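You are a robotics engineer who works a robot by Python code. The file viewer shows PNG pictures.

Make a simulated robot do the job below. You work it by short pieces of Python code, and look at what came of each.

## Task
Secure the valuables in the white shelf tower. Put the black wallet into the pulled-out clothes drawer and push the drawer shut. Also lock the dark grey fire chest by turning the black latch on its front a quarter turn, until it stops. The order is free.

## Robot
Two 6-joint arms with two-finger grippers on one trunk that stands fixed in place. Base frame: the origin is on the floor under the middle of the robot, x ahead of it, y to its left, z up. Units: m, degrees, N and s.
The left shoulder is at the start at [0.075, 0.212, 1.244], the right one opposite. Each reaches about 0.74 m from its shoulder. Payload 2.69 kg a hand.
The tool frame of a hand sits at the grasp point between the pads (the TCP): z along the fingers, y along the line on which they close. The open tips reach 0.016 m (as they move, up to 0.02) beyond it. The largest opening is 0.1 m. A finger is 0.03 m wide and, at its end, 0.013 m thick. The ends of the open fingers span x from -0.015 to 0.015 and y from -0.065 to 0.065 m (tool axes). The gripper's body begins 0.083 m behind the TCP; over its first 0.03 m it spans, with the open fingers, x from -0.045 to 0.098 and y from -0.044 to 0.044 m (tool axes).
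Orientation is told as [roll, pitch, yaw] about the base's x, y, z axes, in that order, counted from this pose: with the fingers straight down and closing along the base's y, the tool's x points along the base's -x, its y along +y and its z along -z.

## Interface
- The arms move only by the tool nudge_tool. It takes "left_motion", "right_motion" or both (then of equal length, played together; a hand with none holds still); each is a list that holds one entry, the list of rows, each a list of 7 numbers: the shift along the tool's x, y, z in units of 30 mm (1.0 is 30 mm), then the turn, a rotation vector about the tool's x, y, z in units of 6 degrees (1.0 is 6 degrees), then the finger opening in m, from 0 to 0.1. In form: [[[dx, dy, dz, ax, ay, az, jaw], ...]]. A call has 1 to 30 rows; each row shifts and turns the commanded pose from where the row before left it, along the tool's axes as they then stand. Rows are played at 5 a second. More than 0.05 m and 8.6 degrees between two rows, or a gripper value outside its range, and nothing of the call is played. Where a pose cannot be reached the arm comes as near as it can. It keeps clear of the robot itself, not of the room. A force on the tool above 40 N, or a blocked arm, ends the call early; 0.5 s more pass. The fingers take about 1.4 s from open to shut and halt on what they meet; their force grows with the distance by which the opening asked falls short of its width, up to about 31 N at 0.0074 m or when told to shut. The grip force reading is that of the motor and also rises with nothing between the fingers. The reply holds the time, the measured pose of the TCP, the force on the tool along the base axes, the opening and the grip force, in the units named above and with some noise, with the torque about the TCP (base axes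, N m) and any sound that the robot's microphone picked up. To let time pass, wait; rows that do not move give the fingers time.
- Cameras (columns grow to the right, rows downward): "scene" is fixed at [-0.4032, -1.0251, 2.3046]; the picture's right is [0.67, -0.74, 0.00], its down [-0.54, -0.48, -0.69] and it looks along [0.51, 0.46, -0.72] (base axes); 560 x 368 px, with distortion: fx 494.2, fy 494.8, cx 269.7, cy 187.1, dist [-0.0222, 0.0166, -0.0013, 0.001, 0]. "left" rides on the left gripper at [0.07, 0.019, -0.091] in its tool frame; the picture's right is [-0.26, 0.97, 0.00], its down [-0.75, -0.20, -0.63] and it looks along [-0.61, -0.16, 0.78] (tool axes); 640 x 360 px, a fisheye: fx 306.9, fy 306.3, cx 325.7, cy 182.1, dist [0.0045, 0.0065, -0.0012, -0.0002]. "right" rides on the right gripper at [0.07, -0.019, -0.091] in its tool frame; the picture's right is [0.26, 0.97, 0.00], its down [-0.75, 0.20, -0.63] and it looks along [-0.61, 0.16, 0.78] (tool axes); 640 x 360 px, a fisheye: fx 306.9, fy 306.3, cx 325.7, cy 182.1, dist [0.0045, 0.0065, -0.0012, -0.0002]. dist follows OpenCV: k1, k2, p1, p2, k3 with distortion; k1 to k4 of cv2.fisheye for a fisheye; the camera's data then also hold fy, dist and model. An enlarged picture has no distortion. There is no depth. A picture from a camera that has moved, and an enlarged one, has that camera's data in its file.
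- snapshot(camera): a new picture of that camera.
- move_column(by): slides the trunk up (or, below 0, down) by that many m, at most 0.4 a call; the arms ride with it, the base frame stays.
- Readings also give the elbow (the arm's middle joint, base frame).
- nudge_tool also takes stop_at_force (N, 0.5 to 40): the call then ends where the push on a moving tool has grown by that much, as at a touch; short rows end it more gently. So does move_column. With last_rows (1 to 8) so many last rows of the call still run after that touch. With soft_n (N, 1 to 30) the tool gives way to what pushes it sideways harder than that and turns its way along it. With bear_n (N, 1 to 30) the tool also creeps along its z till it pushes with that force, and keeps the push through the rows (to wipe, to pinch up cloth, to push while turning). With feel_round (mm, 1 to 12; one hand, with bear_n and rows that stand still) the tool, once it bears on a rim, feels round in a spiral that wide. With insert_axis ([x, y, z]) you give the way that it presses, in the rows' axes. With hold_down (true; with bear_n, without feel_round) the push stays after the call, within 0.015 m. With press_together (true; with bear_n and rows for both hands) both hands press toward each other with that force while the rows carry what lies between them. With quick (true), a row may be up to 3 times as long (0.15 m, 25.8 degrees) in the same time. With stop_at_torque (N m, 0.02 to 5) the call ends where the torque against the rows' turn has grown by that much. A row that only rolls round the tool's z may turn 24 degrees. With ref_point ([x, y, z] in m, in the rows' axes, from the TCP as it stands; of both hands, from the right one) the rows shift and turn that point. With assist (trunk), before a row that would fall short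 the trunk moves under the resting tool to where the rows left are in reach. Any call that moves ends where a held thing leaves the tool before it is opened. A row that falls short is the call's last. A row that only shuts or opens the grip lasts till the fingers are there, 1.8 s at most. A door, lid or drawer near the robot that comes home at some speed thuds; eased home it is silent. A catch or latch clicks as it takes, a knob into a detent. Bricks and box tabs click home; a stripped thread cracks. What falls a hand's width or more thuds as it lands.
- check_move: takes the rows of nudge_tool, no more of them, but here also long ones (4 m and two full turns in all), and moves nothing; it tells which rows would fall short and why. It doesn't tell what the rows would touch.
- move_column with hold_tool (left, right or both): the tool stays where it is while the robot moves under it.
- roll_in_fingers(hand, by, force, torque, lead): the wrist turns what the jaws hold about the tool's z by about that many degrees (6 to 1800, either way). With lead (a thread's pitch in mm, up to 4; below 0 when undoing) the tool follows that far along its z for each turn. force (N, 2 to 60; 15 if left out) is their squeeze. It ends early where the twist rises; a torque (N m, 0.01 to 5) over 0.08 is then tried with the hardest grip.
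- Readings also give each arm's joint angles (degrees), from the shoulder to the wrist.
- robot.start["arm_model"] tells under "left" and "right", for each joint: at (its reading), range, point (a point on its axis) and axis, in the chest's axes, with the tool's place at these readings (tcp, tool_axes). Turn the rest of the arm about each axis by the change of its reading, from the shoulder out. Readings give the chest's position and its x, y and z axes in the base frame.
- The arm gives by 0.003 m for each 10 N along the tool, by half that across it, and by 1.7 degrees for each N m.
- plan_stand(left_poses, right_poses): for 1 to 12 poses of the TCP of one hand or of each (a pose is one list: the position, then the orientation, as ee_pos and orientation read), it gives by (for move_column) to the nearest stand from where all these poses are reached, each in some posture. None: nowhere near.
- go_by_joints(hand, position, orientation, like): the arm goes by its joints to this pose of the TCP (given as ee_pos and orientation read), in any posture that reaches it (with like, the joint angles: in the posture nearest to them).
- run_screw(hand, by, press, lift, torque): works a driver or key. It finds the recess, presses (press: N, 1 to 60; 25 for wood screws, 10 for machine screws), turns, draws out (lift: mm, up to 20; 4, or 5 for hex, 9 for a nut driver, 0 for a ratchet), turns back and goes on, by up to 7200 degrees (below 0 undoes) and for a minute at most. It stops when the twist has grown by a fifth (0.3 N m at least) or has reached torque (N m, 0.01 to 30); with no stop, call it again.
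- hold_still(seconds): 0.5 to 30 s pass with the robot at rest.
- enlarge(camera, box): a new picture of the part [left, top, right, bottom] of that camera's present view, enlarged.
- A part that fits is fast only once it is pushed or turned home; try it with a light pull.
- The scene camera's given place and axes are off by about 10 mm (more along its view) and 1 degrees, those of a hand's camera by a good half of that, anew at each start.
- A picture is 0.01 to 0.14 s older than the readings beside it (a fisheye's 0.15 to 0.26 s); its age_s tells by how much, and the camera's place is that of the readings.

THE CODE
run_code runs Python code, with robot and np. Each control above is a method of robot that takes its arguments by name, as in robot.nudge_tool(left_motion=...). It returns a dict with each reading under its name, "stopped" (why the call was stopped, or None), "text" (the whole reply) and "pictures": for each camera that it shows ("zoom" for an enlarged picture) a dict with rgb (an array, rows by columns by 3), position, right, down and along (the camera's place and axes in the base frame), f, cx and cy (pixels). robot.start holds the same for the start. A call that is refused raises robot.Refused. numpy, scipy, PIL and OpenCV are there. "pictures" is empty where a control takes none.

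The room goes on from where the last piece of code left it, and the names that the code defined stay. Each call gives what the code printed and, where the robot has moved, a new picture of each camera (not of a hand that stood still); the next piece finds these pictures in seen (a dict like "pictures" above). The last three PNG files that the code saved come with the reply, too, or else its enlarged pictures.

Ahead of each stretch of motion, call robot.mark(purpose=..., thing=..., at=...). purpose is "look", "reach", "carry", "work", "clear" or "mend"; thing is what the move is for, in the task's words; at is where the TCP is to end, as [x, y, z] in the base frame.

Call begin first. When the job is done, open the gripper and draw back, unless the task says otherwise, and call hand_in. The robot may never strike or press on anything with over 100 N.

Request:
begin()

```text
The code runs in /workdir/runs/start0.
t: 0.0
left_ee_pos: [0.2712, 0.2876, 1.2388]
left_orientation: [-0.1, 0.0, -0.1]
left_wrist_force: [-0.5, 0.7, -0.1]
left_moment: [-0.02, 0.02, 0.02]
left_width: 0.1004
left_finger_force: 0.1
left_joint angles: [14.1, 134.7, 0.0, 117.5, -43.5, 83.5, -156.7]
left_elbow: [0.0706, 0.414, 1.4489]
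right_ee_pos: [0.2303, -0.3031, 1.2387]
right_orientation: [-0.1, 0.0, -0.1]
right_wrist_force: [0.2, 0.4, 0.0]
right_moment: [0.02, -0.01, 0.02]
right_width: 0.1003
right_finger_force: 0.1
right_joint angles: [41.0, 102.8, 0.0, 123.1, -53.8, 113.2, -131.2]
right_elbow: [0.1201, -0.4849, 1.3339]
trunk travel left (down, up): [-0.802, 0.138]
chest position: [0.0002, 0.0001, 1.2437]
chest axes: [[1.0, 0.0, -0.0001], [0.0, 1.0, 0.0], [0.0001, 0.0, 1.0]]
at 0 s; pictures: scene, right, left
```

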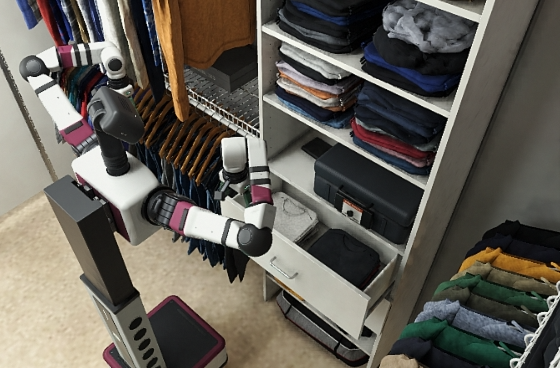

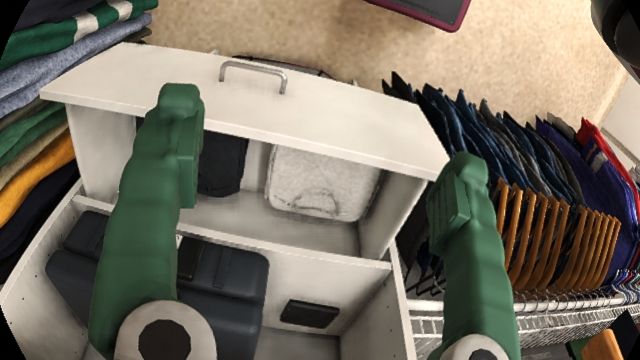

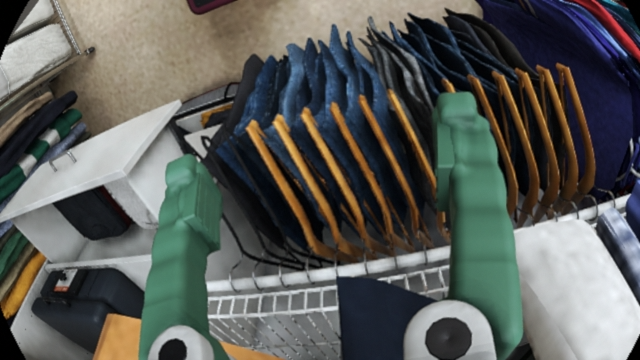

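```python
import numpy as np, cv2
from PIL import Image
s=robot.start
print(s.keys())
for k,p in s['pictures'].items():
    print(k,{a:(b if a!='rgb' else b.shape) for a,b in p.items()})
print(s['arm_model'])
z=robot.enlarge(camera='scene',box=[220,110,440,340])
print({a:(b if a!='rgb' else b.shape) for a,b in z['pictures']['zoom'].items()})
Z1=z['pictures']['zoom']
z=robot.enlarge(camera='scene',box=[290,125,400,235])
Z2=z['pictures']['zoom']
z=robot.enlarge(camera='right',box=[120,180,420,360])
Z3=z['pictures']['zoom']
```

```text
dict_keys(['stopped', 'text', 't', 'left_ee_pos', 'left_orientation', 'left_wrist_force', 'left_moment', 'left_width', 'left_finger_force', 'left_joint angles', 'left_elbow', 'right_ee_pos', 'right_orientation', 'right_wrist_force', 'right_moment', 'right_width', 'right_finger_force', 'right_joint angles', 'right_elbow', 'trunk travel left (down, up)', 'chest position', 'chest axes', 'pictures', 'arm_model'])
scene {'position': array([-0.4032, -1.0251,  2.3046]), 'right': array([ 0.6695, -0.7428,  0.    ]), 'down': array([-0.5378, -0.4847, -0.6898]), 'along': array([ 0.5124,  0.4618, -0.724 ]), 'f': 494.2, 'cx': 269.7, 'cy': 187.1, 'fy': 494.8, 'dist': array([-0.0222,  0.0166, -0.0013,  0.001 ,  0.    ]), 'model': 'radial', 'age_s': 0.083, 'rgb': (368, 560, 3)}
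right {'position': array([ 0.1582, -0.3214,  1.3291]), 'right': array([-0.2576,  0.9662, -0.001 ]), 'down': array([0.7512, 0.201 , 0.6287]), 'along': array([ 0.6076,  0.1612, -0.7777]), 'f': 306.9, 'cx': 325.7, 'cy': 182.1, 'fy': 306.3, 'dist': array([ 0.0045,  0.0065, -0.0012, -0.0002]), 'model': 'fisheye', 'age_s': 0.225, 'rgb': (360, 640, 3)}
left {'position': array([0.2005, 0.3054, 1.3287]), 'right': array([ 0.2589,  0.9659, -0.0014]), 'down': array([ 0.7508, -0.2003,  0.6294]), 'along': array([ 0.6076, -0.164 , -0.777 ]), 'f': 306.9, 'cx': 325.7, 'cy': 182.1, 'fy': 306.3, 'dist': array([ 0.0045,  0.0065, -0.0012, -0.0002]), 'model': 'fisheye', 'age_s': 0.167, 'rgb': (360, 640, 3)}
{'left': {'at': [14.07, 134.72, 0.0, 117.51, -43.53, 83.47, -156.68], 'range': [[-66.0, 170.0], [-23.0, 147.0], [0.0, 0.0], [2.0, 144.0], [-164.0, 164.0], [-115.0, 115.0], [-172.0, 172.0]], 'point': [[0.0699, 0.148, 0.0001], [0.0745, 0.2121, 0.0006], [0.0648, 0.2738, 0.0602], [0.0689, 0.4157, 0.2056], [0.1472, 0.4026, 0.2169], [0.2706, 0.2873, 0.1989], [0.2706, 0.2872, 0.1439]], 'axis': [[0.0, -0.9553, -0.2955], [0.97, -0.0718, 0.2323], [0.0, 0.0, 0.0], [0.2157, 0.6958, -0.6851], [-0.9122, 0.3939, 0.1128], [0.3963, 0.9181, -0.0012], [-0.0004, 0.0015, 1.0]], 'slides': [False, False, False, False, False, False, False], 'tcp': [0.2707, 0.287, -0.0061], 'tool_axes': [[-1.0, 0.0005, -0.0004], [0.0005, 1.0, -0.0015], [0.0004, -0.0015, -1.0]]}, 'right': {'at': [40.99, 102.81, 0.0, 123.13, -53.83, 113.2, -131.17], 'range': [[-66.0, 170.0], [-23.0, 147.0], [0.0, 0.0], [2.0, 144.0], [-164.0, 164.0], [-115.0, 115.0], [-172.0, 172.0]], 'point': [[0.0699, -0.148, 0.0001], [0.0824, -0.2109, 0.0045], [0.0867, -0.2945, 0.0252], [0.1176, -0.4844, 0.0907], [0.1756, -0.4517, 0.1353], [0.2295, -0.3035, 0.1983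], [0.2296, -0.3035, 0.1433]], 'axis': [[0.0, -0.9553, 0.2955], [-0.7548, -0.1938, -0.6266], [0.0, 0.0, 0.0], [-0.654, 0.1494, 0.7416], [0.6047, 0.6923, 0.3938], [-0.7529, 0.6581, -0.0007], [0.0004, -0.0006, -1.0]], 'slides': [False, False, False, False, False, False, False], 'tcp': [0.2296, -0.3036, -0.0067], 'tool_axes': [[-1.0, -0.0003, -0.0004], [-0.0003, 1.0, -0.0006], [0.0004, -0.0006, -1.0]]}}
{'position': array([-0.4032, -1.0251,  2.3046]), 'right': array([ 0.6695, -0.7428,  0.    ]), 'down': array([-0.5378, -0.4847, -0.6898]), 'along': array([ 0.5124,  0.4618, -0.724 ]), 'f': 791.2, 'cx': 183.0, 'cy': 123.3, 'age_s': 0.083, 'rgb': (369, 560, 3)}
at 0 s; pictures: 002_zoom.png, 003_zoom.png, 004_zoom.png
```

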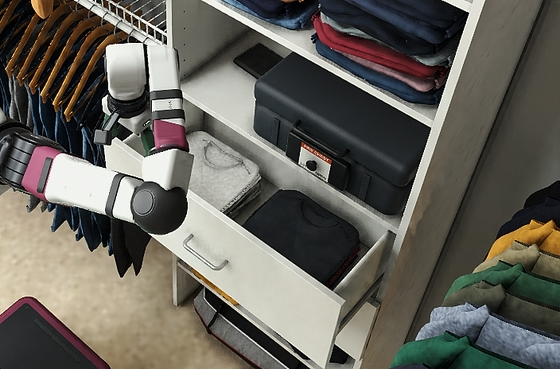

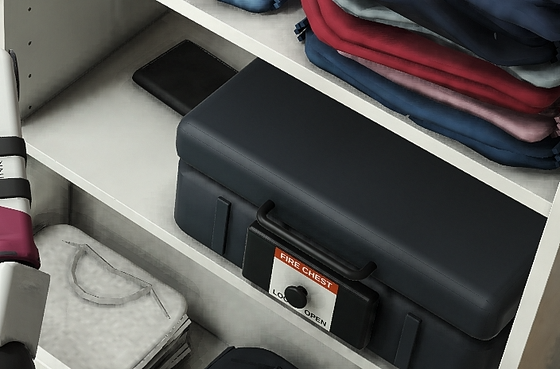

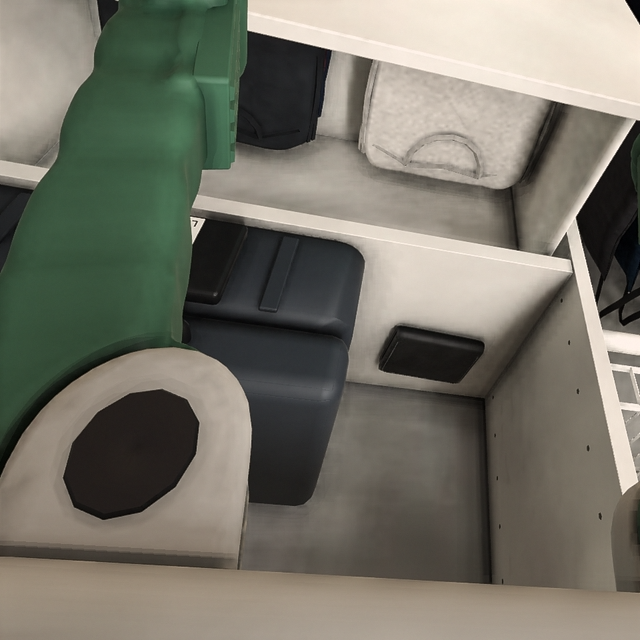

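```python
from scipy.spatial.transform import Rotation as Rot
def ray(p,u,v):
    f=p['f']; fy=p.get('fy',f)
    K=np.array([[f,0,p['cx']],[0,fy,p['cy']],[0,0,1.]])
    pt=np.array([[[u,v]]],float)
    m=p.get('model')
    if m=='fisheye':
        # own inverse
        x=(u-p['cx'])/f; y=(v-p['cy'])/fy
        td=np.hypot(x,y); k=p['dist']; t=td
        for _ in range(20):
            t=td/(1+k[0]*t**2+k[1]*t**4+k[2]*t**6+k[3]*t**8)
        s=np.sin(t)/max(td,1e-9)
        d=np.array([x*s,y*s,np.cos(t)])
    elif m=='radial':
        q=cv2.undistortPoints(pt,K,np.array(p['dist']))[0,0]; d=np.array([q[0],q[1],1])
    else:
        d=np.array([(u-p['cx'])/f,(v-p['cy'])/fy,1])
    w=d[0]*np.array(p['right'])+d[1]*np.array(p['down'])+d[2]*np.array(p['along'])
    return np.array(p['position']),w/np.linalg.norm(w)
def proj(p,X):
    X=np.array(X,float)-np.array(p['position'])
    d=np.array([X@p['right'],X@p['down'],X@p['along']])
    f=p['f']; fy=p.get('fy',f); m=p.get('model')
    if m=='fisheye':
        r=np.hypot(d[0],d[1]); t=np.arctan2(r,d[2]); k=p['dist']
        td=t*(1+k[0]*t**2+k[1]*t**4+k[2]*t**6+k[3]*t**8)
        return np.array([p['cx']+f*td*d[0]/r,p['cy']+fy*td*d[1]/r])
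    x,y=d[0]/d[2],d[1]/d[2]
    if m=='radial':
        k1,k2,p1,p2,k3=p['dist']; r2=x*x+y*y; c=1+k1*r2+k2*r2*r2+k3*r2**3
        x,y=x*c+2*p1*x*y+p2*(r2+2*x*x), y*c+p1*(r2+2*y*y)+2*p2*x*y
    return np.array([p['cx']+f*x,p['cy']+fy*y])
def tri(*obs):
    A=np.zeros((3,3)); b=np.zeros(3); rs=[]
    for p,u,v in obs:
        o,d=ray(p,u,v); M=np.eye(3)-np.outer(d,d); A+=M; b+=M@o; rs.append((o,d))
    X=np.linalg.solve(A,b)
    return X.round(4),[round(float(np.linalg.norm(np.cross(X-o,d))),4) for o,d in rs]
def onpl(p,u,v,ax,val):
    o,d=ray(p,u,v); return (o+d*(val-o[ax])/d[ax]).round(4)
def zoom(cam,box):
    return robot.enlarge(camera=cam,box=box)['pictures']['zoom']
for n,Z in (('Z1',Z1),('Z2',Z2),('Z3',Z3)):
    print(n,{a:(b if a!='rgb' else b.shape) for a,b in Z.items()})
Z4=zoom('scene',[335,190,375,230])
Z5=zoom('left',[0,230,170,360])
Z6=zoom('right',[20,20,300,220])
for n,Z in (('Z4',Z4),('Z5',Z5),('Z6',Z6)):
    print(n,{a:(b if a!='rgb' else b.shape) for a,b in Z.items()})
```

```text
Z1 {'position': array([-0.4032, -1.0251,  2.3046]), 'right': array([ 0.6695, -0.7428,  0.    ]), 'down': array([-0.5378, -0.4847, -0.6898]), 'along': array([ 0.5124,  0.4618, -0.724 ]), 'f': 791.2, 'cx': 183.0, 'cy': 123.3, 'age_s': 0.083, 'rgb': (369, 560, 3)}
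Z2 {'position': array([-0.4032, -1.0251,  2.3046]), 'right': array([ 0.6695, -0.7428,  0.    ]), 'down': array([-0.5378, -0.4847, -0.6898]), 'along': array([ 0.5124,  0.4618, -0.724 ]), 'f': 1657.8, 'cx': 27.1, 'cy': 208.1, 'age_s': 0.083, 'rgb': (369, 560, 3)}
Z3 {'position': array([ 0.1582, -0.3214,  1.3291]), 'right': array([-0.2576,  0.9662, -0.001 ]), 'down': array([0.7512, 0.201 , 0.6287]), 'along': array([ 0.6076,  0.1612, -0.7777]), 'f': 501.9, 'cx': 459.6, 'cy': 122.7, 'age_s': 0.225, 'rgb': (640, 640, 3)}
Z4 {'position': array([-0.4032, -1.0251,  2.3046]), 'right': array([ 0.6695, -0.7428,  0.    ]), 'down': array([-0.5378, -0.4847, -0.6898]), 'along': array([ 0.5124,  0.4618, -0.724 ]), 'f': 4557.2, 'cx': -507.0, 'cy': -27.1, 'age_s': 0.083, 'rgb': (369, 560, 3)}
Z5 {'position': array([0.2005, 0.3054, 1.3287]), 'right': array([ 0.2589,  0.9659, -0.0014]), 'down': array([ 0.7508, -0.2003,  0.6294]), 'along': array([ 0.6076, -0.164 , -0.777 ]), 'f': 324.5, 'cx': 695.8, 'cy': -56.2, 'age_s': 0.167, 'rgb': (640, 640, 3)}
Z6 {'position': array([ 0.1582, -0.3214,  1.3291]), 'right': array([-0.2576,  0.9662, -0.001 ]), 'down': array([0.7512, 0.201 , 0.6287]), 'along': array([ 0.6076,  0.1612, -0.7777]), 'f': 374.1, 'cx': 671.4, 'cy': 462.8, 'age_s': 0.225, 'rgb': (640, 640, 3)}
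at 0 s; pictures: 005_zoom.png, 006_zoom.png, 007_zoom.png
```

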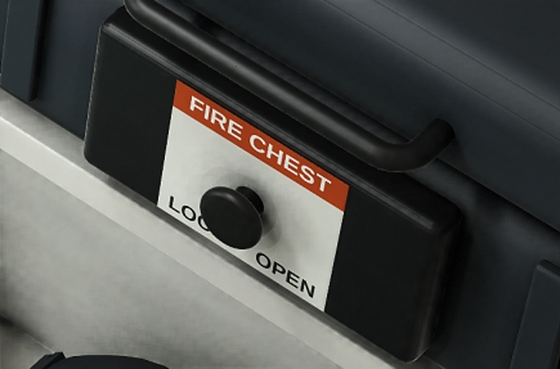

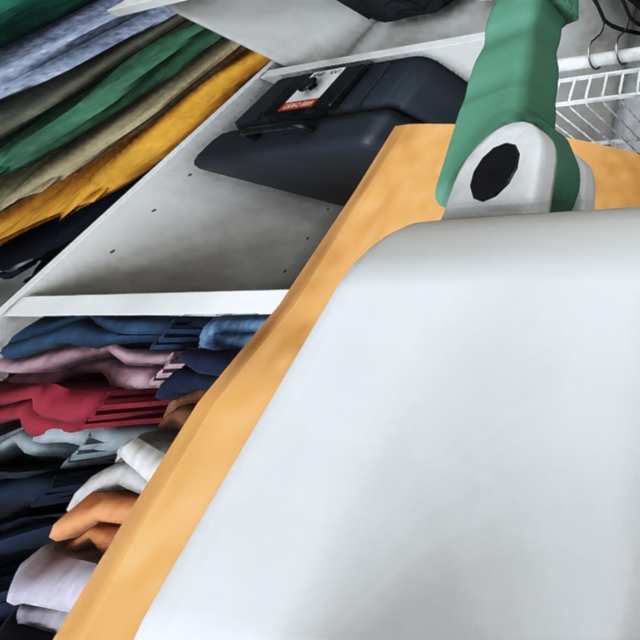

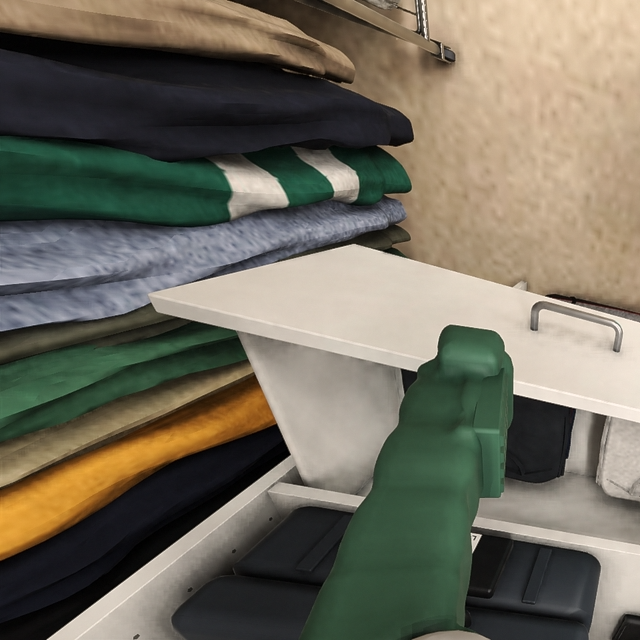

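```python
S=s['pictures']['scene'];R0=s['pictures']['right'];L0=s['pictures']['left']
print('wallet FL',tri((Z3,484,341),(Z2,134,75)))
print('wallet BL',tri((Z3,459,382),(Z2,187,40)))
print('shelf FL',tri((Z3,571,272),(Z2,22,140)))
print('drawer front top right',tri((Z6,149,294),(Z1,341,303)))
print('drawer front top right back',tri((Z6,155,311),(Z1,346,299)))
print('drawer front bottom right',tri((Z6,354,244),(Z1,323,367)))
print('handle right foot',tri((Z6,534,328),(Z1,226,263)))
print('handle left foot',tri((Z6,616,349),(Z1,191,236)))
print('knob',tri((Z4,231,217),(Z5,306,82)))
print('label top left',tri((Z4,177,80),(Z5,313,106)))
print('label top right',tri((Z4,349,185),(Z5,278,110)))
print('label bot left',tri((Z4,158,206),(Z5,347,67),(Z3,205,218)))
print('shelf FR',tri((Z6,268,494),(Z5,262,78)))
print('upper shelf FR', tri((Z5,20,297),(Z1,432,128)))
Z7=zoom('scene',[290,125,340,170])
Z8=zoom('right',[270,285,350,340])
Z9=zoom('left',[35,255,95,315])
```

```text
wallet FL (array([ 0.7819, -0.1252,  0.9847]), [0.005, 0.005])
wallet BL (array([ 0.855 , -0.1434,  1.007 ]), [0.0084, 0.0084])
shelf FL (array([ 0.6323, -0.069 ,  0.9591]), [0.0164, 0.0164])
drawer front top right (array([ 0.3636, -0.7246,  0.9992]), [0.0085, 0.0085])
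drawer front top right back (array([ 0.3777, -0.7269,  0.9995]), [0.0077, 0.0077])
drawer front bottom right (array([ 0.3643, -0.7225,  0.7427]), [0.0077, 0.0077])
handle right foot (array([ 0.369 , -0.449 ,  0.8534]), [0.0058, 0.0058])
handle left foot (array([ 0.3715, -0.3441,  0.8511]), [0.0069, 0.0069])
knob (array([ 0.5643, -0.5061,  1.0433]), [0.011, 0.011])
label top left (array([ 0.58  , -0.4678,  1.0797]), [0.0079, 0.0079])
label top right (array([ 0.5781, -0.5432,  1.0799]), [0.0092, 0.0092])
label bot left (array([ 0.5804, -0.465 ,  1.0104]), [0.0077, 0.0106, 0.0046])
shelf FR (array([ 0.5832, -0.7123,  0.9946]), [0.0078, 0.0078])
upper shelf FR (array([ 0.584 , -0.7164,  1.2959]), [0.0074, 0.0074])
at 0 s; pictures: 008_zoom.png, 009_zoom.png, 010_zoom.png
```

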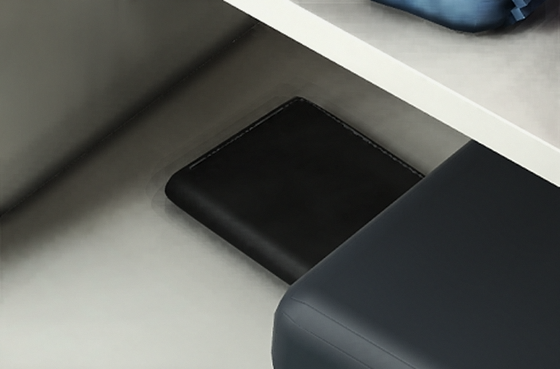

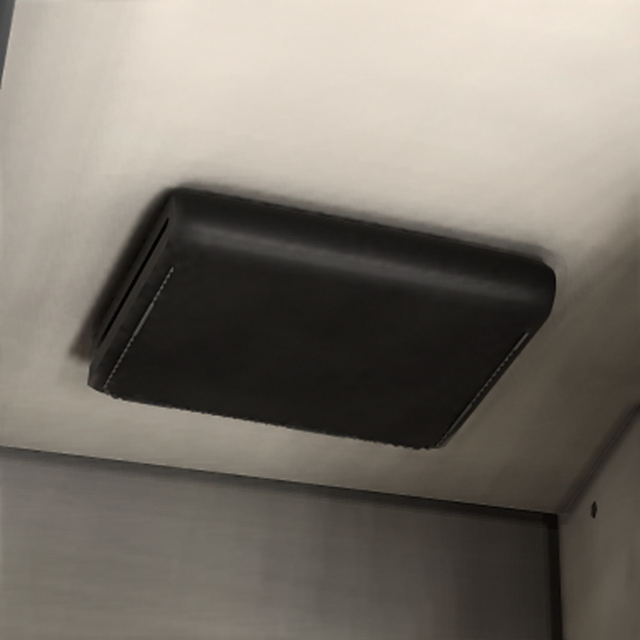

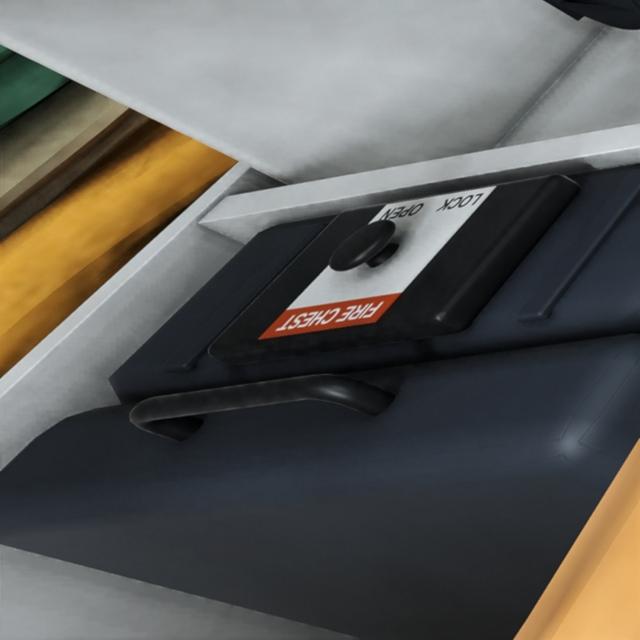

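```python
print('BL top',tri((Z8,440,447),(Z7,298,97)))
print('stitch FL',tri((Z8,527,333),(Z7,190,168)))
for zz in (1.0,1.01,1.02):
    print(zz,[onpl(Z8,u,v,2,zz) for u,v in ((172,188),(553,270),(172,268),(527,333),(105,393),(440,447))])
Za=zoom('right',[360,235,420,295])
Zb=zoom('scene',[245,140,305,200])
Zc=zoom('right',[380,80,470,200])
```

```text
BL top (array([ 0.852 , -0.1451,  1.0099]), [0.0079, 0.0079])
stitch FL (array([ 0.7774, -0.1381,  1.0083]), [0.0077, 0.0077])
1.0 [array([ 0.7478, -0.2448,  1.    ]), array([ 0.7641, -0.1276,  1.    ]), array([ 0.7922, -0.2366,  1.    ]), array([ 0.8031, -0.1243,  1.    ]), array([ 0.8757, -0.2427,  1.    ]), array([ 0.8847, -0.1302,  1.    ])]
1.01 [array([ 0.7299, -0.2471,  1.01  ]), array([ 0.7457, -0.1335,  1.01  ]), array([ 0.7729, -0.2392,  1.01  ]), array([ 0.7835, -0.1303,  1.01  ]), array([ 0.8539, -0.2451,  1.01  ]), array([ 0.8626, -0.1361,  1.01  ])]
1.02 [array([ 0.712 , -0.2495,  1.02  ]), array([ 0.7273, -0.1394,  1.02  ]), array([ 0.7537, -0.2418,  1.02  ]), array([ 0.7639, -0.1363,  1.02  ]), array([ 0.8321, -0.2475,  1.02  ]), array([ 0.8406, -0.1419,  1.02  ])]
at 0 s; pictures: 011_zoom.png, 012_zoom.png, 013_zoom.png
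```

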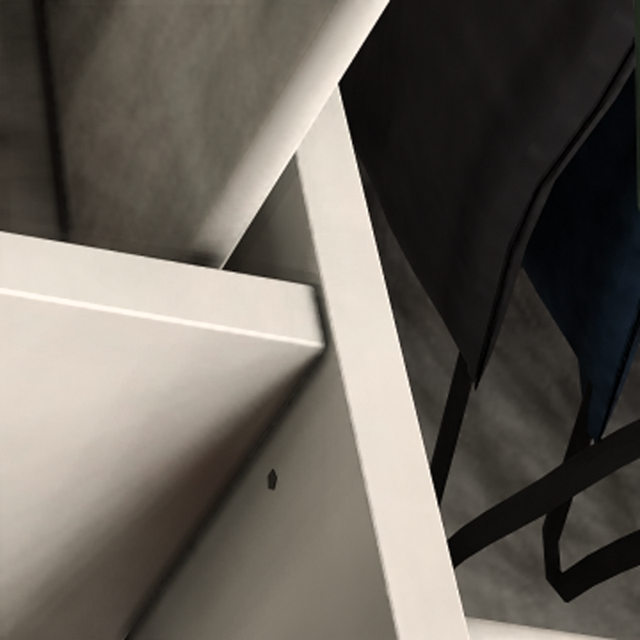

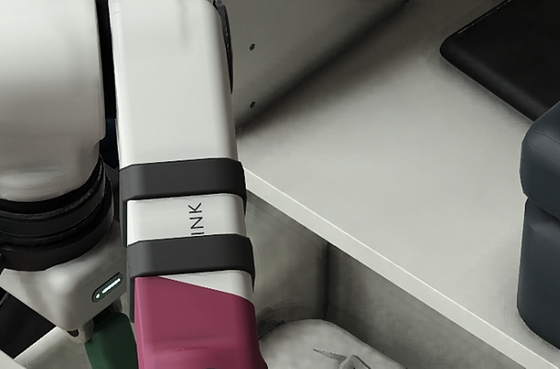

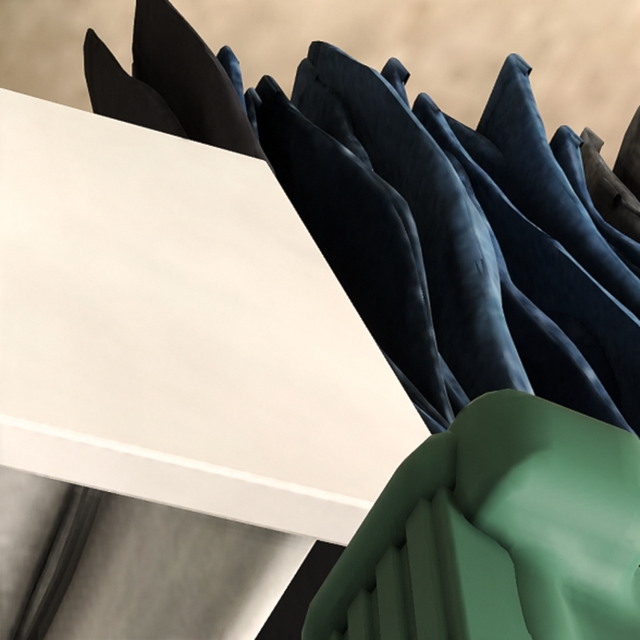

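```python
Zd=zoom('left',[0,85,200,245])
Ze=zoom('scene',[255,245,385,345])
Zf=zoom('right',[205,45,305,110])
```

```text
at 0 s; pictures: 014_zoom.png, 015_zoom.png, 016_zoom.png
```

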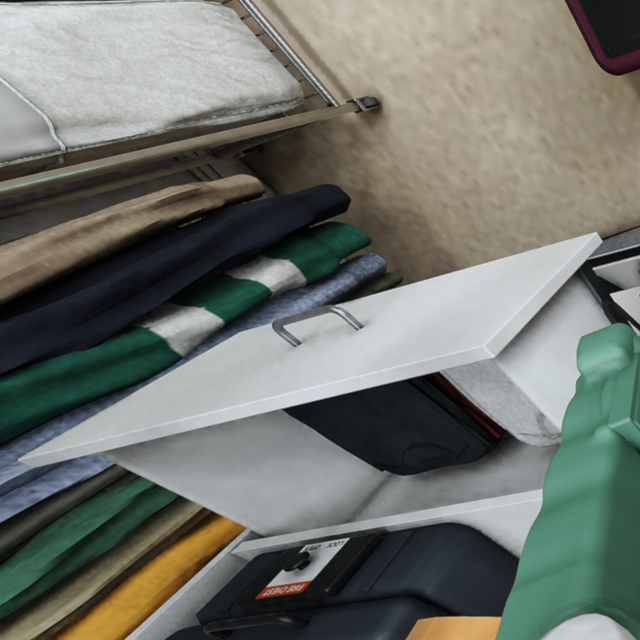

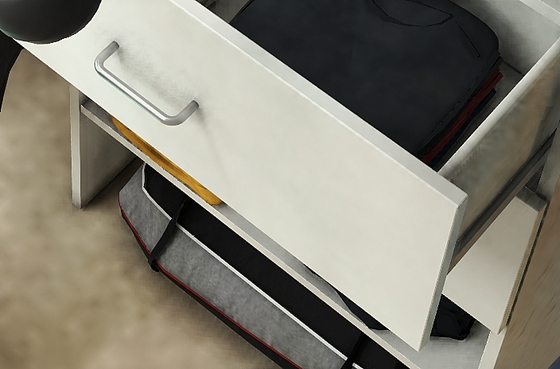

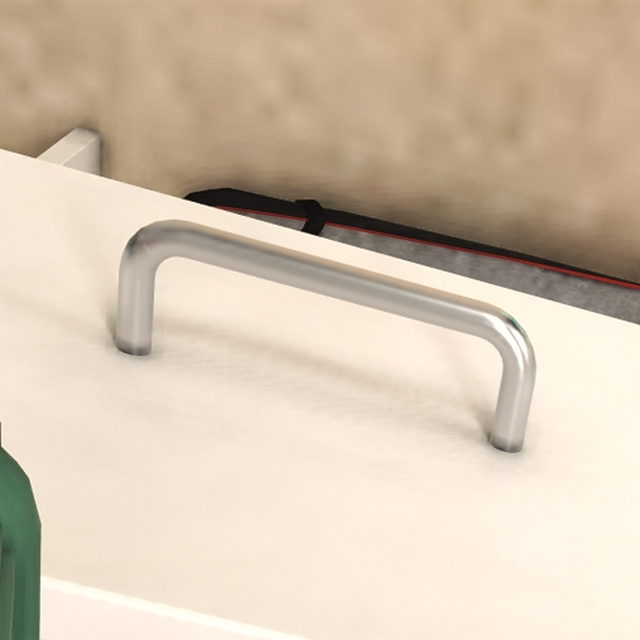

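```python
Zg=zoom('right',[20,30,160,230])
Zh=zoom('scene',[250,0,460,200])
Zi=zoom('right',[170,120,450,290])
```

```text
at 0 s; pictures: 017_zoom.png, 018_zoom.png, 019_zoom.png
```

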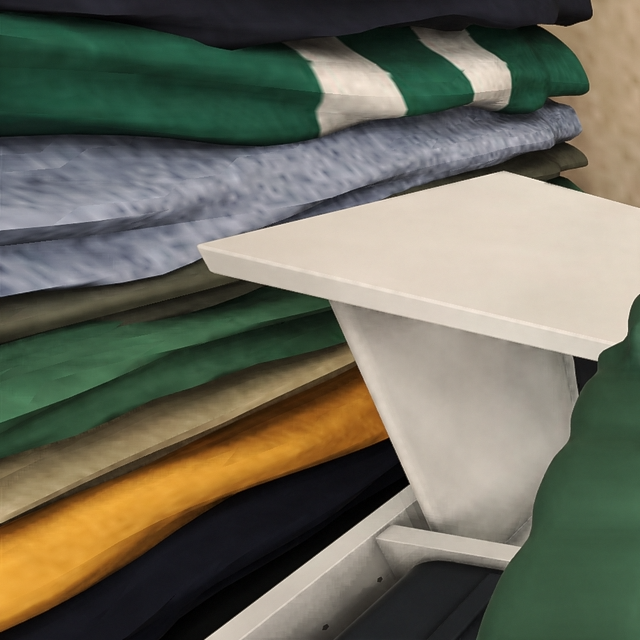

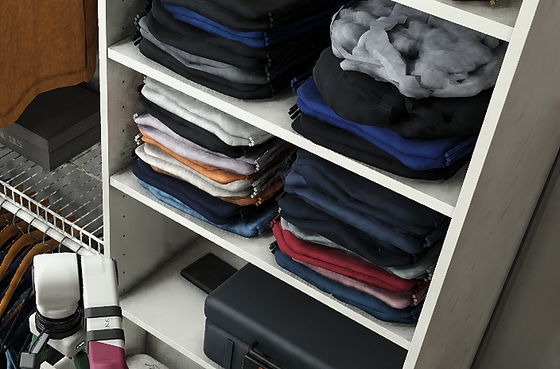

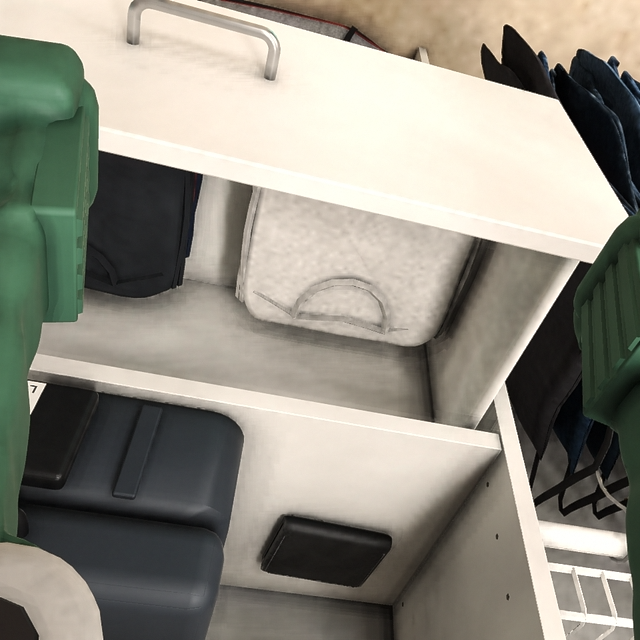

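```python
from scipy.optimize import least_squares
def adj(p,c):
    q=dict(p); Rm=Rot.from_rotvec(c[3:]).as_matrix()
    q['position']=np.array(p['position'])+c[:3]
    for k in ('right','down','along'): q[k]=Rm@np.array(p[k])
    return q
names=dict(th=0,xf=.365,tf=.018,zt=1.0,zb=.743,yL=-.07,yR=-.725,yh1=-.449,yh2=-.344,zh=.853,xs=.583,zs=1.0,ysL=-.09,ysR=-.712,zu=1.296,
 xl1=.58,xl2=.58,yl1=-.468,yl2=-.543,zl1=1.08,zl2=1.01,kx=.564,ky=-.506,kz=1.043,w1x=.852,w1y=-.145,wz=1.015,w2x=.777,w2y=-.138,w3x=.85,w3y=-.245,w4x=.77,w4y=-.24,xb=.93)
keys=list(names)
def pts(g):
    return dict(dTR=(g['xf'],g['yR'],g['zt']),dTRb=(g['xf']+g['tf'],g['yR'],g['zt']),dBR=(g['xf'],g['yR'],g['zb']),dBL=(g['xf'],g['yL'],g['zb']),dTL=(g['xf'],g['yL'],g['zt']),
     hR=(g['xf'],g['yh1'],g['zh']),hL=(g['xf'],g['yh2'],g['zh']),sR=(g['xs'],g['ysR'],g['zs']),sL=(g['xs'],g['ysL'],g['zs']),uL=(g['xs'],g['ysL'],g['zu']),uR=(g['xs'],g['ysR'],g['zu']),
     lTL=(g['xl1'],g['yl1'],g['zl1']),lTR=(g['xl2'],g['yl2'],g['zl1']),lBL=(g['xl1'],g['yl1'],g['zl2']),lBR=(g['xl2'],g['yl2'],g['zl2']),k=(g['kx'],g['ky'],g['kz']),
     w1=(g['w1x'],g['w1y'],g['wz']),w2=(g['w2x'],g['w2y'],g['wz']),w3=(g['w3x'],g['w3y'],g['wz']),w4=(g['w4x'],g['w4y'],g['wz']),sBL=(g['xb'],g['ysL'],g['zs']))
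def W(g,X):
    c=np.array([.58,-.4,0]); return Rot.from_euler('z',g['th']).apply(np.array(X)-c)+c
obs=[('dTR','r',Zg,197,245),('dTR','l',Zd,18,460),('dTR','s',Ze,458,207),('dTRb','r',Zg,210,272),('dTRb','l',Zd,35,467),('dTRb','s',Ze,468,195),
('dBR','r',Zg,503,171),('dBR','s',Ze,418,350),('dBL','r',Zc,266,160),('dBL','l',Zd,596,233),('dTL','l',Zd,486,346),
('hR','r',Zf,134,347),('hR','s',Ze,193,105),('hR','l',Zd,296,343),('hL','r',Zf,507,445),('hL','s',Ze,114,46),('hL','l',Zd,358,326),
('sR','r',Zg,376,540),('sR','l',Z9,199,221),('sL','r',Za,324,346),('uL','s',Zh,110,176),('uR','s',Zh,410,341),('uR','l',Z5,8,316),
('lTL','s',Z4,177,80),('lTL','l',Z9,376,323),('lTR','s',Z4,349,185),('lTR','l',Z9,259,339),('lBL','s',Z4,158,206),('lBL','l',Z9,496,186),('lBL','r',Z3,205,218),('lBR','s',Z4,324,312),
('k','s',Z4,230,218),('k','l',Z9,361,245),('w1','r',Z8,440,447),('w1','s',Z7,298,97),('w2','r',Z8,527,333),('w2','s',Z7,190,168),('w3','r',Z8,105,393),('w4','r',Z8,172,268),('sBL','r',Z8,558,514)]
def res(x,show=False):
    g=dict(zip(keys,x[:len(keys)])); c=dict(zip('slr',x[len(keys):].reshape(3,6))); P=pts(g); r=[]
    for n,cam,p,u,v in obs:
        o,d=ray(adj(p,c[cam]),u,v); X=W(g,P[n]); e=(X-o)/np.linalg.norm(X-o)-d
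        r+=list(e/(0.0008 if cam=='s' else 0.0015))
        if show: print(n,cam,round(np.linalg.norm(e)*np.linalg.norm(X-o)*1000,1),end='; ')
    for cam in 'slr':
        k=1 if cam=='s' else .55
        r+=list(c[cam][:3]/(0.007*k))+list(c[cam][3:]/(np.radians(.6)*k))
    return np.array(r)
x0=np.r_[[names[k] for k in keys],np.zeros(18)]
sol=least_squares(res,x0,loss='soft_l1'); res(sol.x,True)
G=dict(zip(keys,sol.x)); C=dict(zip('slr',sol.x[len(keys):].reshape(3,6)))
sd=np.sqrt(np.diag(np.linalg.inv(sol.jac.T@sol.jac)))
print()
for k,e in zip(keys,sd): print(k,round(G[k],4),'+-',round(e,4),end='; ')
print({k:(v[:3].round(4),np.degrees(v[3:]).round(2)) for k,v in C.items()})
for k,v in pts(G).items(): print(k,W(G,v).round(4))
```

```text
dTR r 0.1; dTR l 1.9; dTR s 1.1; dTRb r 0.8; dTRb l 0.9; dTRb s 0.5; dBR r 1.5; dBR s 1.4; dBL r 0.4; dBL l 0.8; dTL l 0.5; hR r 0.2; hR s 1.8; hR l 2.5; hL r 0.3; hL s 1.6; hL l 3.4; sR r 0.6; sR l 1.3; sL r 0.2; uL s 0.7; uR s 0.4; uR l 1.1; lTL s 0.2; lTL l 0.4; lTR s 0.0; lTR l 0.3; lBL s 0.5; lBL l 0.5; lBL r 0.4; lBR s 0.1; k s 0.1; k l 0.1; w1 r 0.3; w1 s 0.7; w2 r 0.4; w2 s 0.6; w3 r 0.0; w4 r 0.0; sBL r 0.3; 
th -0.0067 +- 0.0039; xf 0.3566 +- 0.005; tf 0.0152 +- 0.001; zt 1.0018 +- 0.0042; zb 0.7506 +- 0.0055; yL -0.0719 +- 0.0035; yR -0.7171 +- 0.0048; yh1 -0.4442 +- 0.004; yh2 -0.3441 +- 0.0038; zh 0.8746 +- 0.0048; xs 0.5778 +- 0.0054; zs 1.0055 +- 0.0046; ysL -0.0862 +- 0.0039; ysR -0.7016 +- 0.0047; zu 1.3208 +- 0.0038; xl1 0.5688 +- 0.0055; xl2 0.5691 +- 0.0055; yl1 -0.4574 +- 0.004; yl2 -0.5322 +- 0.0043; zl1 1.0917 +- 0.0041; zl2 1.0215 +- 0.0044; kx 0.5567 +- 0.0055; ky -0.4947 +- 0.0043; kz 1.0549 +- 0.0043; w1x 0.818 +- 0.0087; w1y -0.1486 +- 0.0041; wz 1.025 +- 0.0056; w2x 0.7441 +- 0.0082; w2y -0.1434 +- 0.0041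; w3x 0.8104 +- 0.0095; w3y -0.2502 +- 0.0039; w4x 0.7358 +- 0.0087; w4y -0.2451 +- 0.0038; xb 0.8967 +- 0.0076; {'s': (array([-0.0054,  0.0031, -0.0025]), array([0.3 , 0.14, 0.21])), 'l': (array([-0.0022,  0.001 ,  0.0026]), array([-0.16, -1.17, -0.08])), 'r': (array([ 0.0059, -0.0021, -0.0016]), array([0.02, 0.41, 0.03]))}
dTR [ 0.3544 -0.7156  1.0018]
dTRb [ 0.3696 -0.7157  1.0018]
dBR [ 0.3544 -0.7156  0.7506]
dBL [ 0.3587 -0.0704  0.7506]
dTL [ 0.3587 -0.0704  1.0018]
hR [ 0.3563 -0.4427  0.8746]
hL [ 0.3569 -0.3426  0.8746]
sR [ 0.5758 -0.7015  1.0055]
sL [ 0.5799 -0.0862  1.0055]
uL [ 0.5799 -0.0862  1.3208]
uR [ 0.5758 -0.7015  1.3208]
lTL [ 0.5684 -0.4573  1.0917]
lTR [ 0.5682 -0.5321  1.0917]
lBL [ 0.5684 -0.4573  1.0215]
lBR [ 0.5682 -0.5321  1.0215]
k [ 0.5561 -0.4946  1.0549]
w1 [ 0.8196 -0.1502  1.025 ]
w2 [ 0.7458 -0.1445  1.025 ]
w3 [ 0.8114 -0.2518  1.025 ]
w4 [ 0.7369 -0.2461  1.025 ]
sBL [ 0.8988 -0.0884  1.0055]
at 0 s; pictures: none, as the robot has not moved
```

```python
AM=s['arm_model']
def fk(q,h='right',cz=1.2437):
    m=AM[h]; T=np.eye(4); P=[];A=[]
    for i in range(7):
        p=np.array(m['point'][i]); a=np.array(m['axis'][i])
        P.append(T[:3,:3]@p+T[:3,3]); A.append(T[:3,:3]@a)
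        if np.linalg.norm(a)<.5: continue
        Rm=Rot.from_rotvec(a/np.linalg.norm(a)*np.radians(q[i]-m['at'][i])).as_matrix()
        M=np.eye(4); M[:3,:3]=Rm; M[:3,3]=p-Rm@p; T=T@M
    off=np.array([0,0,cz])
    return T[:3,:3]@np.array(m['tcp'])+T[:3,3]+off, T[:3,:3]@np.array(m['tool_axes']).T, np.array(P)+off, np.array(A)
RB=np.diag([-1.,1,-1])
def o2R(o): return Rot.from_euler('xyz',o,degrees=True).as_matrix()@RB
def R2o(Rm): return Rot.from_matrix(Rm@RB.T).as_euler('xyz',degrees=True)
idx=[0,1,3,4,5,6]
def ik(p,Rm,q0,cz=1.2437,h='right'):
    rg=np.array(AM[h]['range'])[idx]
    def f(x):
        q=np.zeros(7); q[idx]=x; a,b,_,_=fk(q,h,cz)
        return np.r_[(a-p)*1000,np.degrees(Rot.from_matrix(b@Rm.T).as_rotvec())*3]
    r=least_squares(f,np.clip(np.array(q0,float)[idx],rg[:,0]+.01,rg[:,1]-.01),bounds=(rg[:,0],rg[:,1]))
    q=np.zeros(7); q[idx]=r.x
    return q,np.linalg.norm(r.fun)
Zj=zoom('scene',[190,125,300,265])
im=Zj['rgb'].copy()
tcp,Rm,P,A=fk(s['right_joint angles'])
Zja=adj(Zj,C['s'])
def dot(im,p,X,c): 
    u=proj(p,X); cv2.circle(im,(int(round(u[0])),int(round(u[1]))),2,c,-1)
for X in list(P)+[tcp]: dot(im,Zja,X,(255,0,0))
for t in np.arange(-.1,.101,.02): dot(im,Zja,P[5]+A[5]*t,(0,255,0) if t>0 else (0,0,255))
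for t in np.arange(0,.101,.02): dot(im,Zja,P[5]+np.array([0,0,t]),(255,255,0))
Image.fromarray(im).resize((1120,738)).save('a.png')
Zk=zoom('scene',[10,20,150,140])
im=Zk['rgb'].copy()
tcp,Rm,P,A=fk(s['left_joint angles'],'left')
Zja=adj(Zk,C['s'])
for X in list(P)+[tcp]: dot(im,Zja,X,(255,0,0))
for t in np.arange(-.1,.101,.02): dot(im,Zja,P[5]+A[5]*t,(0,255,0) if t>0 else (0,0,255))
for t in np.arange(0,.101,.02): dot(im,Zja,P[5]+np.array([0,0,t]),(255,255,0))
Image.fromarray(im).resize((1120,738)).save('b.png')
Zia=adj(Zi,C['r'])
print('chest left bottom',onpl(Zia,243,430,2,1.0055+.01), 'seam',onpl(Zia,224,540,0,.61))
Z3a=adj(Z3,C['r'])
print([onpl(Z3a,u,v,1,-.30) for u,v in ((364,262),(348,345),(346,375),(312,500))])
Z2a=adj(Z2,C['s'])
print([onpl(Z2a,u,v,1,-.30) for u,v in ((175,220),(177,150),(185,115),(257,58))])
```

```text
chest left bottom [ 0.5958 -0.3073  1.0155] seam [ 0.61   -0.3065  1.1006]
[array([ 0.7633, -0.3   ,  0.9035]), array([ 0.8086, -0.3   ,  0.9993]), array([ 0.7142, -0.3   ,  1.0796]), array([ 1.1709, -0.3   ,  1.074 ])]
[array([ 0.6163, -0.3   ,  0.9809]), array([ 0.6091, -0.3   ,  1.0931]), array([ 0.6181, -0.3   ,  1.1368]), array([ 0.7414, -0.3   ,  1.134 ])]
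at 0 s; pictures: a.png, b.png
```

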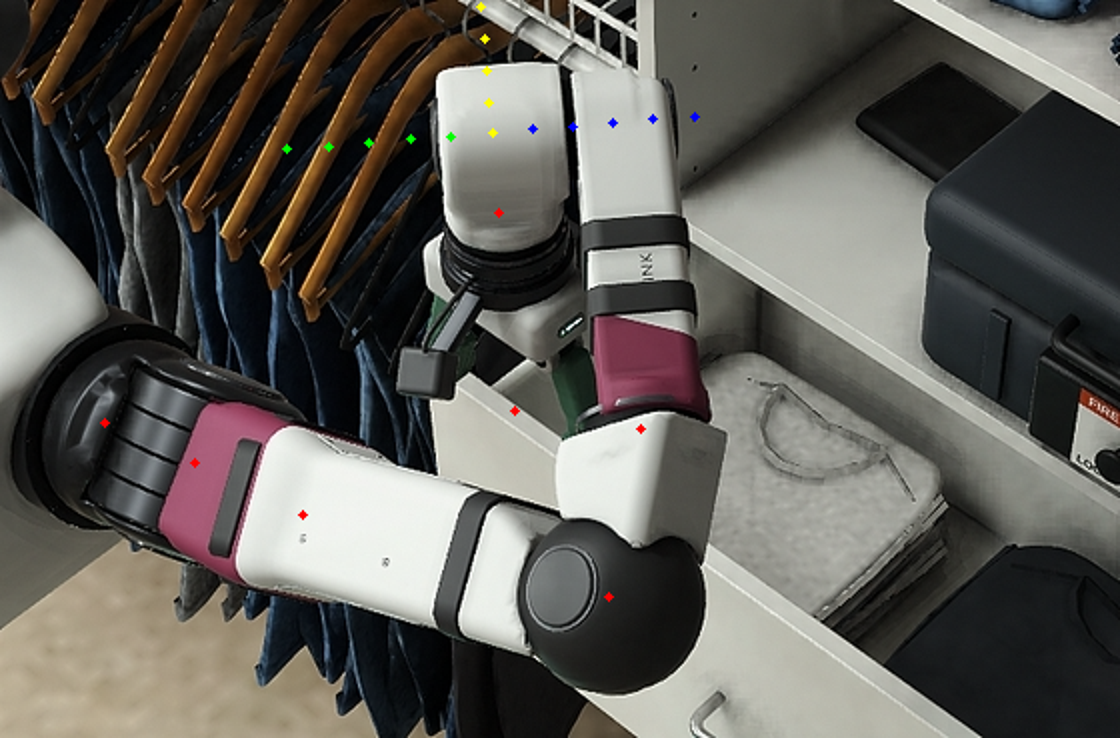

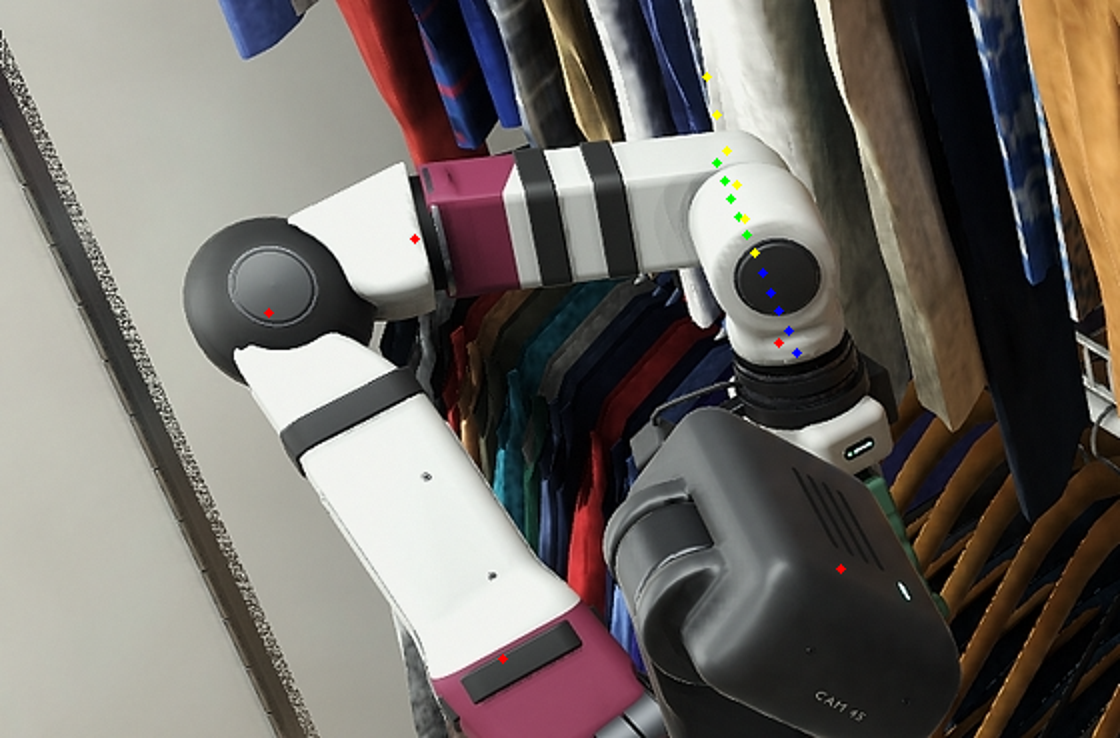

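```python
def ORI(yaw,tilt,roll):
    return Rot.from_euler('z',yaw,degrees=True).as_matrix()@Rot.from_euler('y',-tilt,degrees=True).as_matrix()@RB@Rot.from_euler('z',roll,degrees=True).as_matrix()
q=np.array(s['right_joint angles'])
def walk(q,a,b,cz,n=10):
    a=np.array(a,float);b=np.array(b,float)
    for t in np.linspace(0,1,n+1)[1:]:
        w=a+(b-a)*t; q,e=ik(w[:3],ORI(*w[3:6]),q,cz)
    _,_,P,A=fk(q,cz=cz)
    print(b,'q',q.round(0),'err',round(e,1),'elb',P[3].round(3),'wr',P[5].round(3),'ax6',A[5].round(2))
    return q
for cz in (1.2437,1.17):
    q=np.array(s['right_joint angles']); a=[.23,-.303,1.239,0,0,0]
    for b in ([.45,-.23,1.17,0,35,110],[.62,-.198,1.10,0,55,180],[.755,-.198,1.05,0,56,180],[.59,-.21,1.05,0,56,180],[.60,-.21,1.02,0,8,90],[.48,-.24,1.03,0,8,90],[.48,-.24,.89,0,5,90],[.48,-.24,1.04,0,8,90],[.32,-.42,1.04,0,40,90],[.33,-.45,.97,0,50,90],[.54,-.45,.97,0,70,90],[.545,-.495,1.055,0,90,90],[.545,-.495,1.055,0,90,180]):
        q=walk(q,a,b,cz); a=b
    print()
Z1a=adj(Z1,C['s'])
print('pile',tri((Zia,255,292),(Z1a,212,143)),tri((Zia,388,330),(Z1a,206,146)))
Zl=zoom('scene',[265,180,325,245]); Zm=zoom('right',[260,135,385,230])
```

```text
[  0.45  -0.23   1.17   0.    35.   110.  ] q [-17. 147.   0. 120. -41.  12. -59.] err 36.9 elb [ 0.143 -0.373  1.471] wr [ 0.319 -0.284  1.336] ax6 [-0.26  0.97  0.02]
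[  0.62   -0.198   1.1     0.     55.    180.   ] q [-36. 147.   0. 120. -39. -28.  -1.] err 158.3 elb [ 0.189 -0.383  1.44 ] wr [ 0.325 -0.311  1.256] ax6 [-0.11  0.99  0.09]
[  0.755  -0.198   1.05    0.     56.    180.   ] q [-41. 147.   0. 111. -47. -30.   7.] err 282.4 elb [ 0.199 -0.386  1.428] wr [ 0.34  -0.341  1.241] ax6 [-0.14  0.99 -0.07]
[  0.59  -0.21   1.05   0.    56.   180.  ] q [-43. 147.   0. 120. -43. -32.  -0.] err 149.1 elb [ 0.203 -0.388  1.425] wr [ 0.313 -0.319  1.224] ax6 [-0.12  0.99  0.08]
[ 0.6  -0.21  1.02  0.    8.   90.  ] q [ -39.  147.    0.  116.   23.   10. -147.] err 191.3 elb [ 0.195 -0.385  1.433] wr [ 0.377 -0.352  1.271] ax6 [0.72 0.49 0.49]
[ 0.48 -0.24  1.03  0.    8.   90.  ] q [ -41.  147.    0.  123.   10.    4. -136.] err 94.3 elb [ 0.199 -0.386  1.429] wr [ 0.351 -0.328  1.246] ax6 [0.63 0.66 0.4 ]
[ 0.48 -0.24  0.89  0.    5.   90.  ] q [ -53.  147.    0.  122.    8.    0. -138.] err 166.0 elb [ 0.219 -0.395  1.401] wr [ 0.335 -0.345  1.191] ax6 [0.71 0.65 0.26]
[ 0.48 -0.24  1.04  0.    8.   90.  ] q [ -40.  147.    0.  123.   10.    4. -135.] err 91.3 elb [ 0.198 -0.386  1.431] wr [ 0.352 -0.327  1.251] ax6 [0.62 0.67 0.41]
[ 0.32 -0.42  1.04  0.   40.   90.  ] q [ -55.   95.    0.  140.  -12.  -45. -172.] err 45.6 elb [ 0.019 -0.495  1.279] wr [ 0.188 -0.372  1.156] ax6 [0.71 0.13 0.69]
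[ 0.33 -0.45  0.97  0.   50.   90.  ] q [ -52.   85.    0.  111.  -54.  -10. -138.] err 0.0 elb [-0.013 -0.491  1.245] wr [ 0.173 -0.45   1.102] ax6 [0.48 0.67 0.57]
[ 0.54 -0.45  0.97  0.   70.   90.  ] q [   3.   48.    0.   74.  -90.   16. -134.] err 0.0 elb [ 0.112 -0.426  1.053] wr [ 0.347 -0.45   1.04 ] ax6 [0.24 0.72 0.65]
[ 0.545 -0.495  1.055  0.    90.    90.   ] q [   3.   51.    0.   78.  -47.    6. -172.] err 20.2 elb [ 0.11  -0.434  1.063] wr [ 0.343 -0.482  1.081] ax6 [0.11 0.12 0.99]
[  0.545  -0.495   1.055   0.     90.    180.   ] q [   3.   46.    0.   80.  -10.    8. -124.] err 0.0 elb [ 0.11  -0.418  1.045] wr [ 0.34  -0.495  1.055] ax6 [ 0.   -0.57  0.82]

[  0.45  -0.23   1.17   0.    35.   110.  ] q [ -3. 147.   0. 116. -39.  26. -57.] err 33.2 elb [ 0.107 -0.369  1.409] wr [ 0.313 -0.276  1.329] ax6 [-0.26  0.97 -0.03]
[  0.62   -0.198   1.1     0.     55.    180.   ] q [-27. 147.   0. 119. -30. -21.  -7.] err 137.1 elb [ 0.169 -0.378  1.383] wr [ 0.334 -0.299  1.228] ax6 [-0.05  0.98  0.17]
[  0.755  -0.198   1.05    0.     56.    180.   ] q [-35. 147.   0. 110. -44. -27.   5.] err 259.2 elb [ 0.187 -0.382  1.368] wr [ 0.349 -0.332  1.199] ax6 [-0.12  0.99 -0.04]
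[  0.59  -0.21   1.05   0.    56.   180.  ] q [-34. 147.   0. 121. -36. -27.  -4.] err 121.2 elb [ 0.184 -0.382  1.37 ] wr [ 0.325 -0.305  1.192] ax6 [-0.08  0.99  0.13]
[ 0.6  -0.21  1.02  0.    8.   90.  ] q [ -33.  147.    0.  115.   20.   12. -142.] err 168.5 elb [ 0.184 -0.381  1.371] wr [ 0.381 -0.344  1.229] ax6 [0.63 0.55 0.55]
[ 0.48 -0.24  1.03  0.    8.   90.  ] q [ -32.  147.    0.  115.   -8.   18. -114.] err 80.3 elb [ 0.182 -0.381  1.372] wr [ 0.364 -0.324  1.223] ax6 [0.32 0.87 0.37]
[ 0.48 -0.24  0.89  0.    5.   90.  ] q [ -47.  147.    0.  123.   12.    3. -140.] err 124.4 elb [ 0.21  -0.391  1.341] wr [ 0.346 -0.339  1.144] ax6 [0.71 0.62 0.33]
[ 0.48 -0.24  1.04  0.    8.   90.  ] q [ -31.  147.    0.  114.  -10.   20. -111.] err 79.3 elb [ 0.178 -0.38   1.375] wr [ 0.365 -0.323  1.232] ax6 [0.28 0.89 0.35]
[ 0.32 -0.42  1.04  0.   40.   90.  ] q [ -21.  141.    0.  144. -142.   47.   19.] err 74.4 elb [ 0.146 -0.4    1.374] wr [ 0.217 -0.322  1.159] ax6 [-0.78 -0.31 -0.55]
[ 0.33 -0.45  0.97  0.   50.   90.  ] q [ -35.  122.    0.  134. -164.   43.   16.] err 57.3 elb [ 0.125 -0.463  1.299] wr [ 0.215 -0.385  1.089] ax6 [-0.72 -0.26 -0.64]
[ 0.54 -0.45  0.97  0.   70.   90.  ] q [   3.   63.    0.   85. -108.   21. -100.] err 0.0 elb [ 0.111 -0.467  1.04 ] wr [ 0.347 -0.45   1.04 ] ax6 [0.06 0.99 0.16]
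[ 0.545 -0.495  1.055  0.    90.    90.   ] q [   2.   59.    0.   84.  -39.    4. -172.] err 4.9 elb [ 0.107 -0.458  1.022] wr [ 0.341 -0.492  1.061] ax6 [0.03 0.14 0.99]
[  0.545  -0.495   1.055   0.     90.    180.   ] q [  2.  57.   0.  86. -27.   3. -96.] err 0.0 elb [ 0.106 -0.453  1.015] wr [ 0.34  -0.495  1.055] ax6 [ 0.   -0.11  0.99]

pile (array([ 0.4396, -0.3154,  1.0557]), [0.0235, 0.0235]) (array([ 0.5861, -0.1838,  0.8699]), [0.0056, 0.0056])
at 0 s; pictures: 022_zoom.png, 023_zoom.png
```

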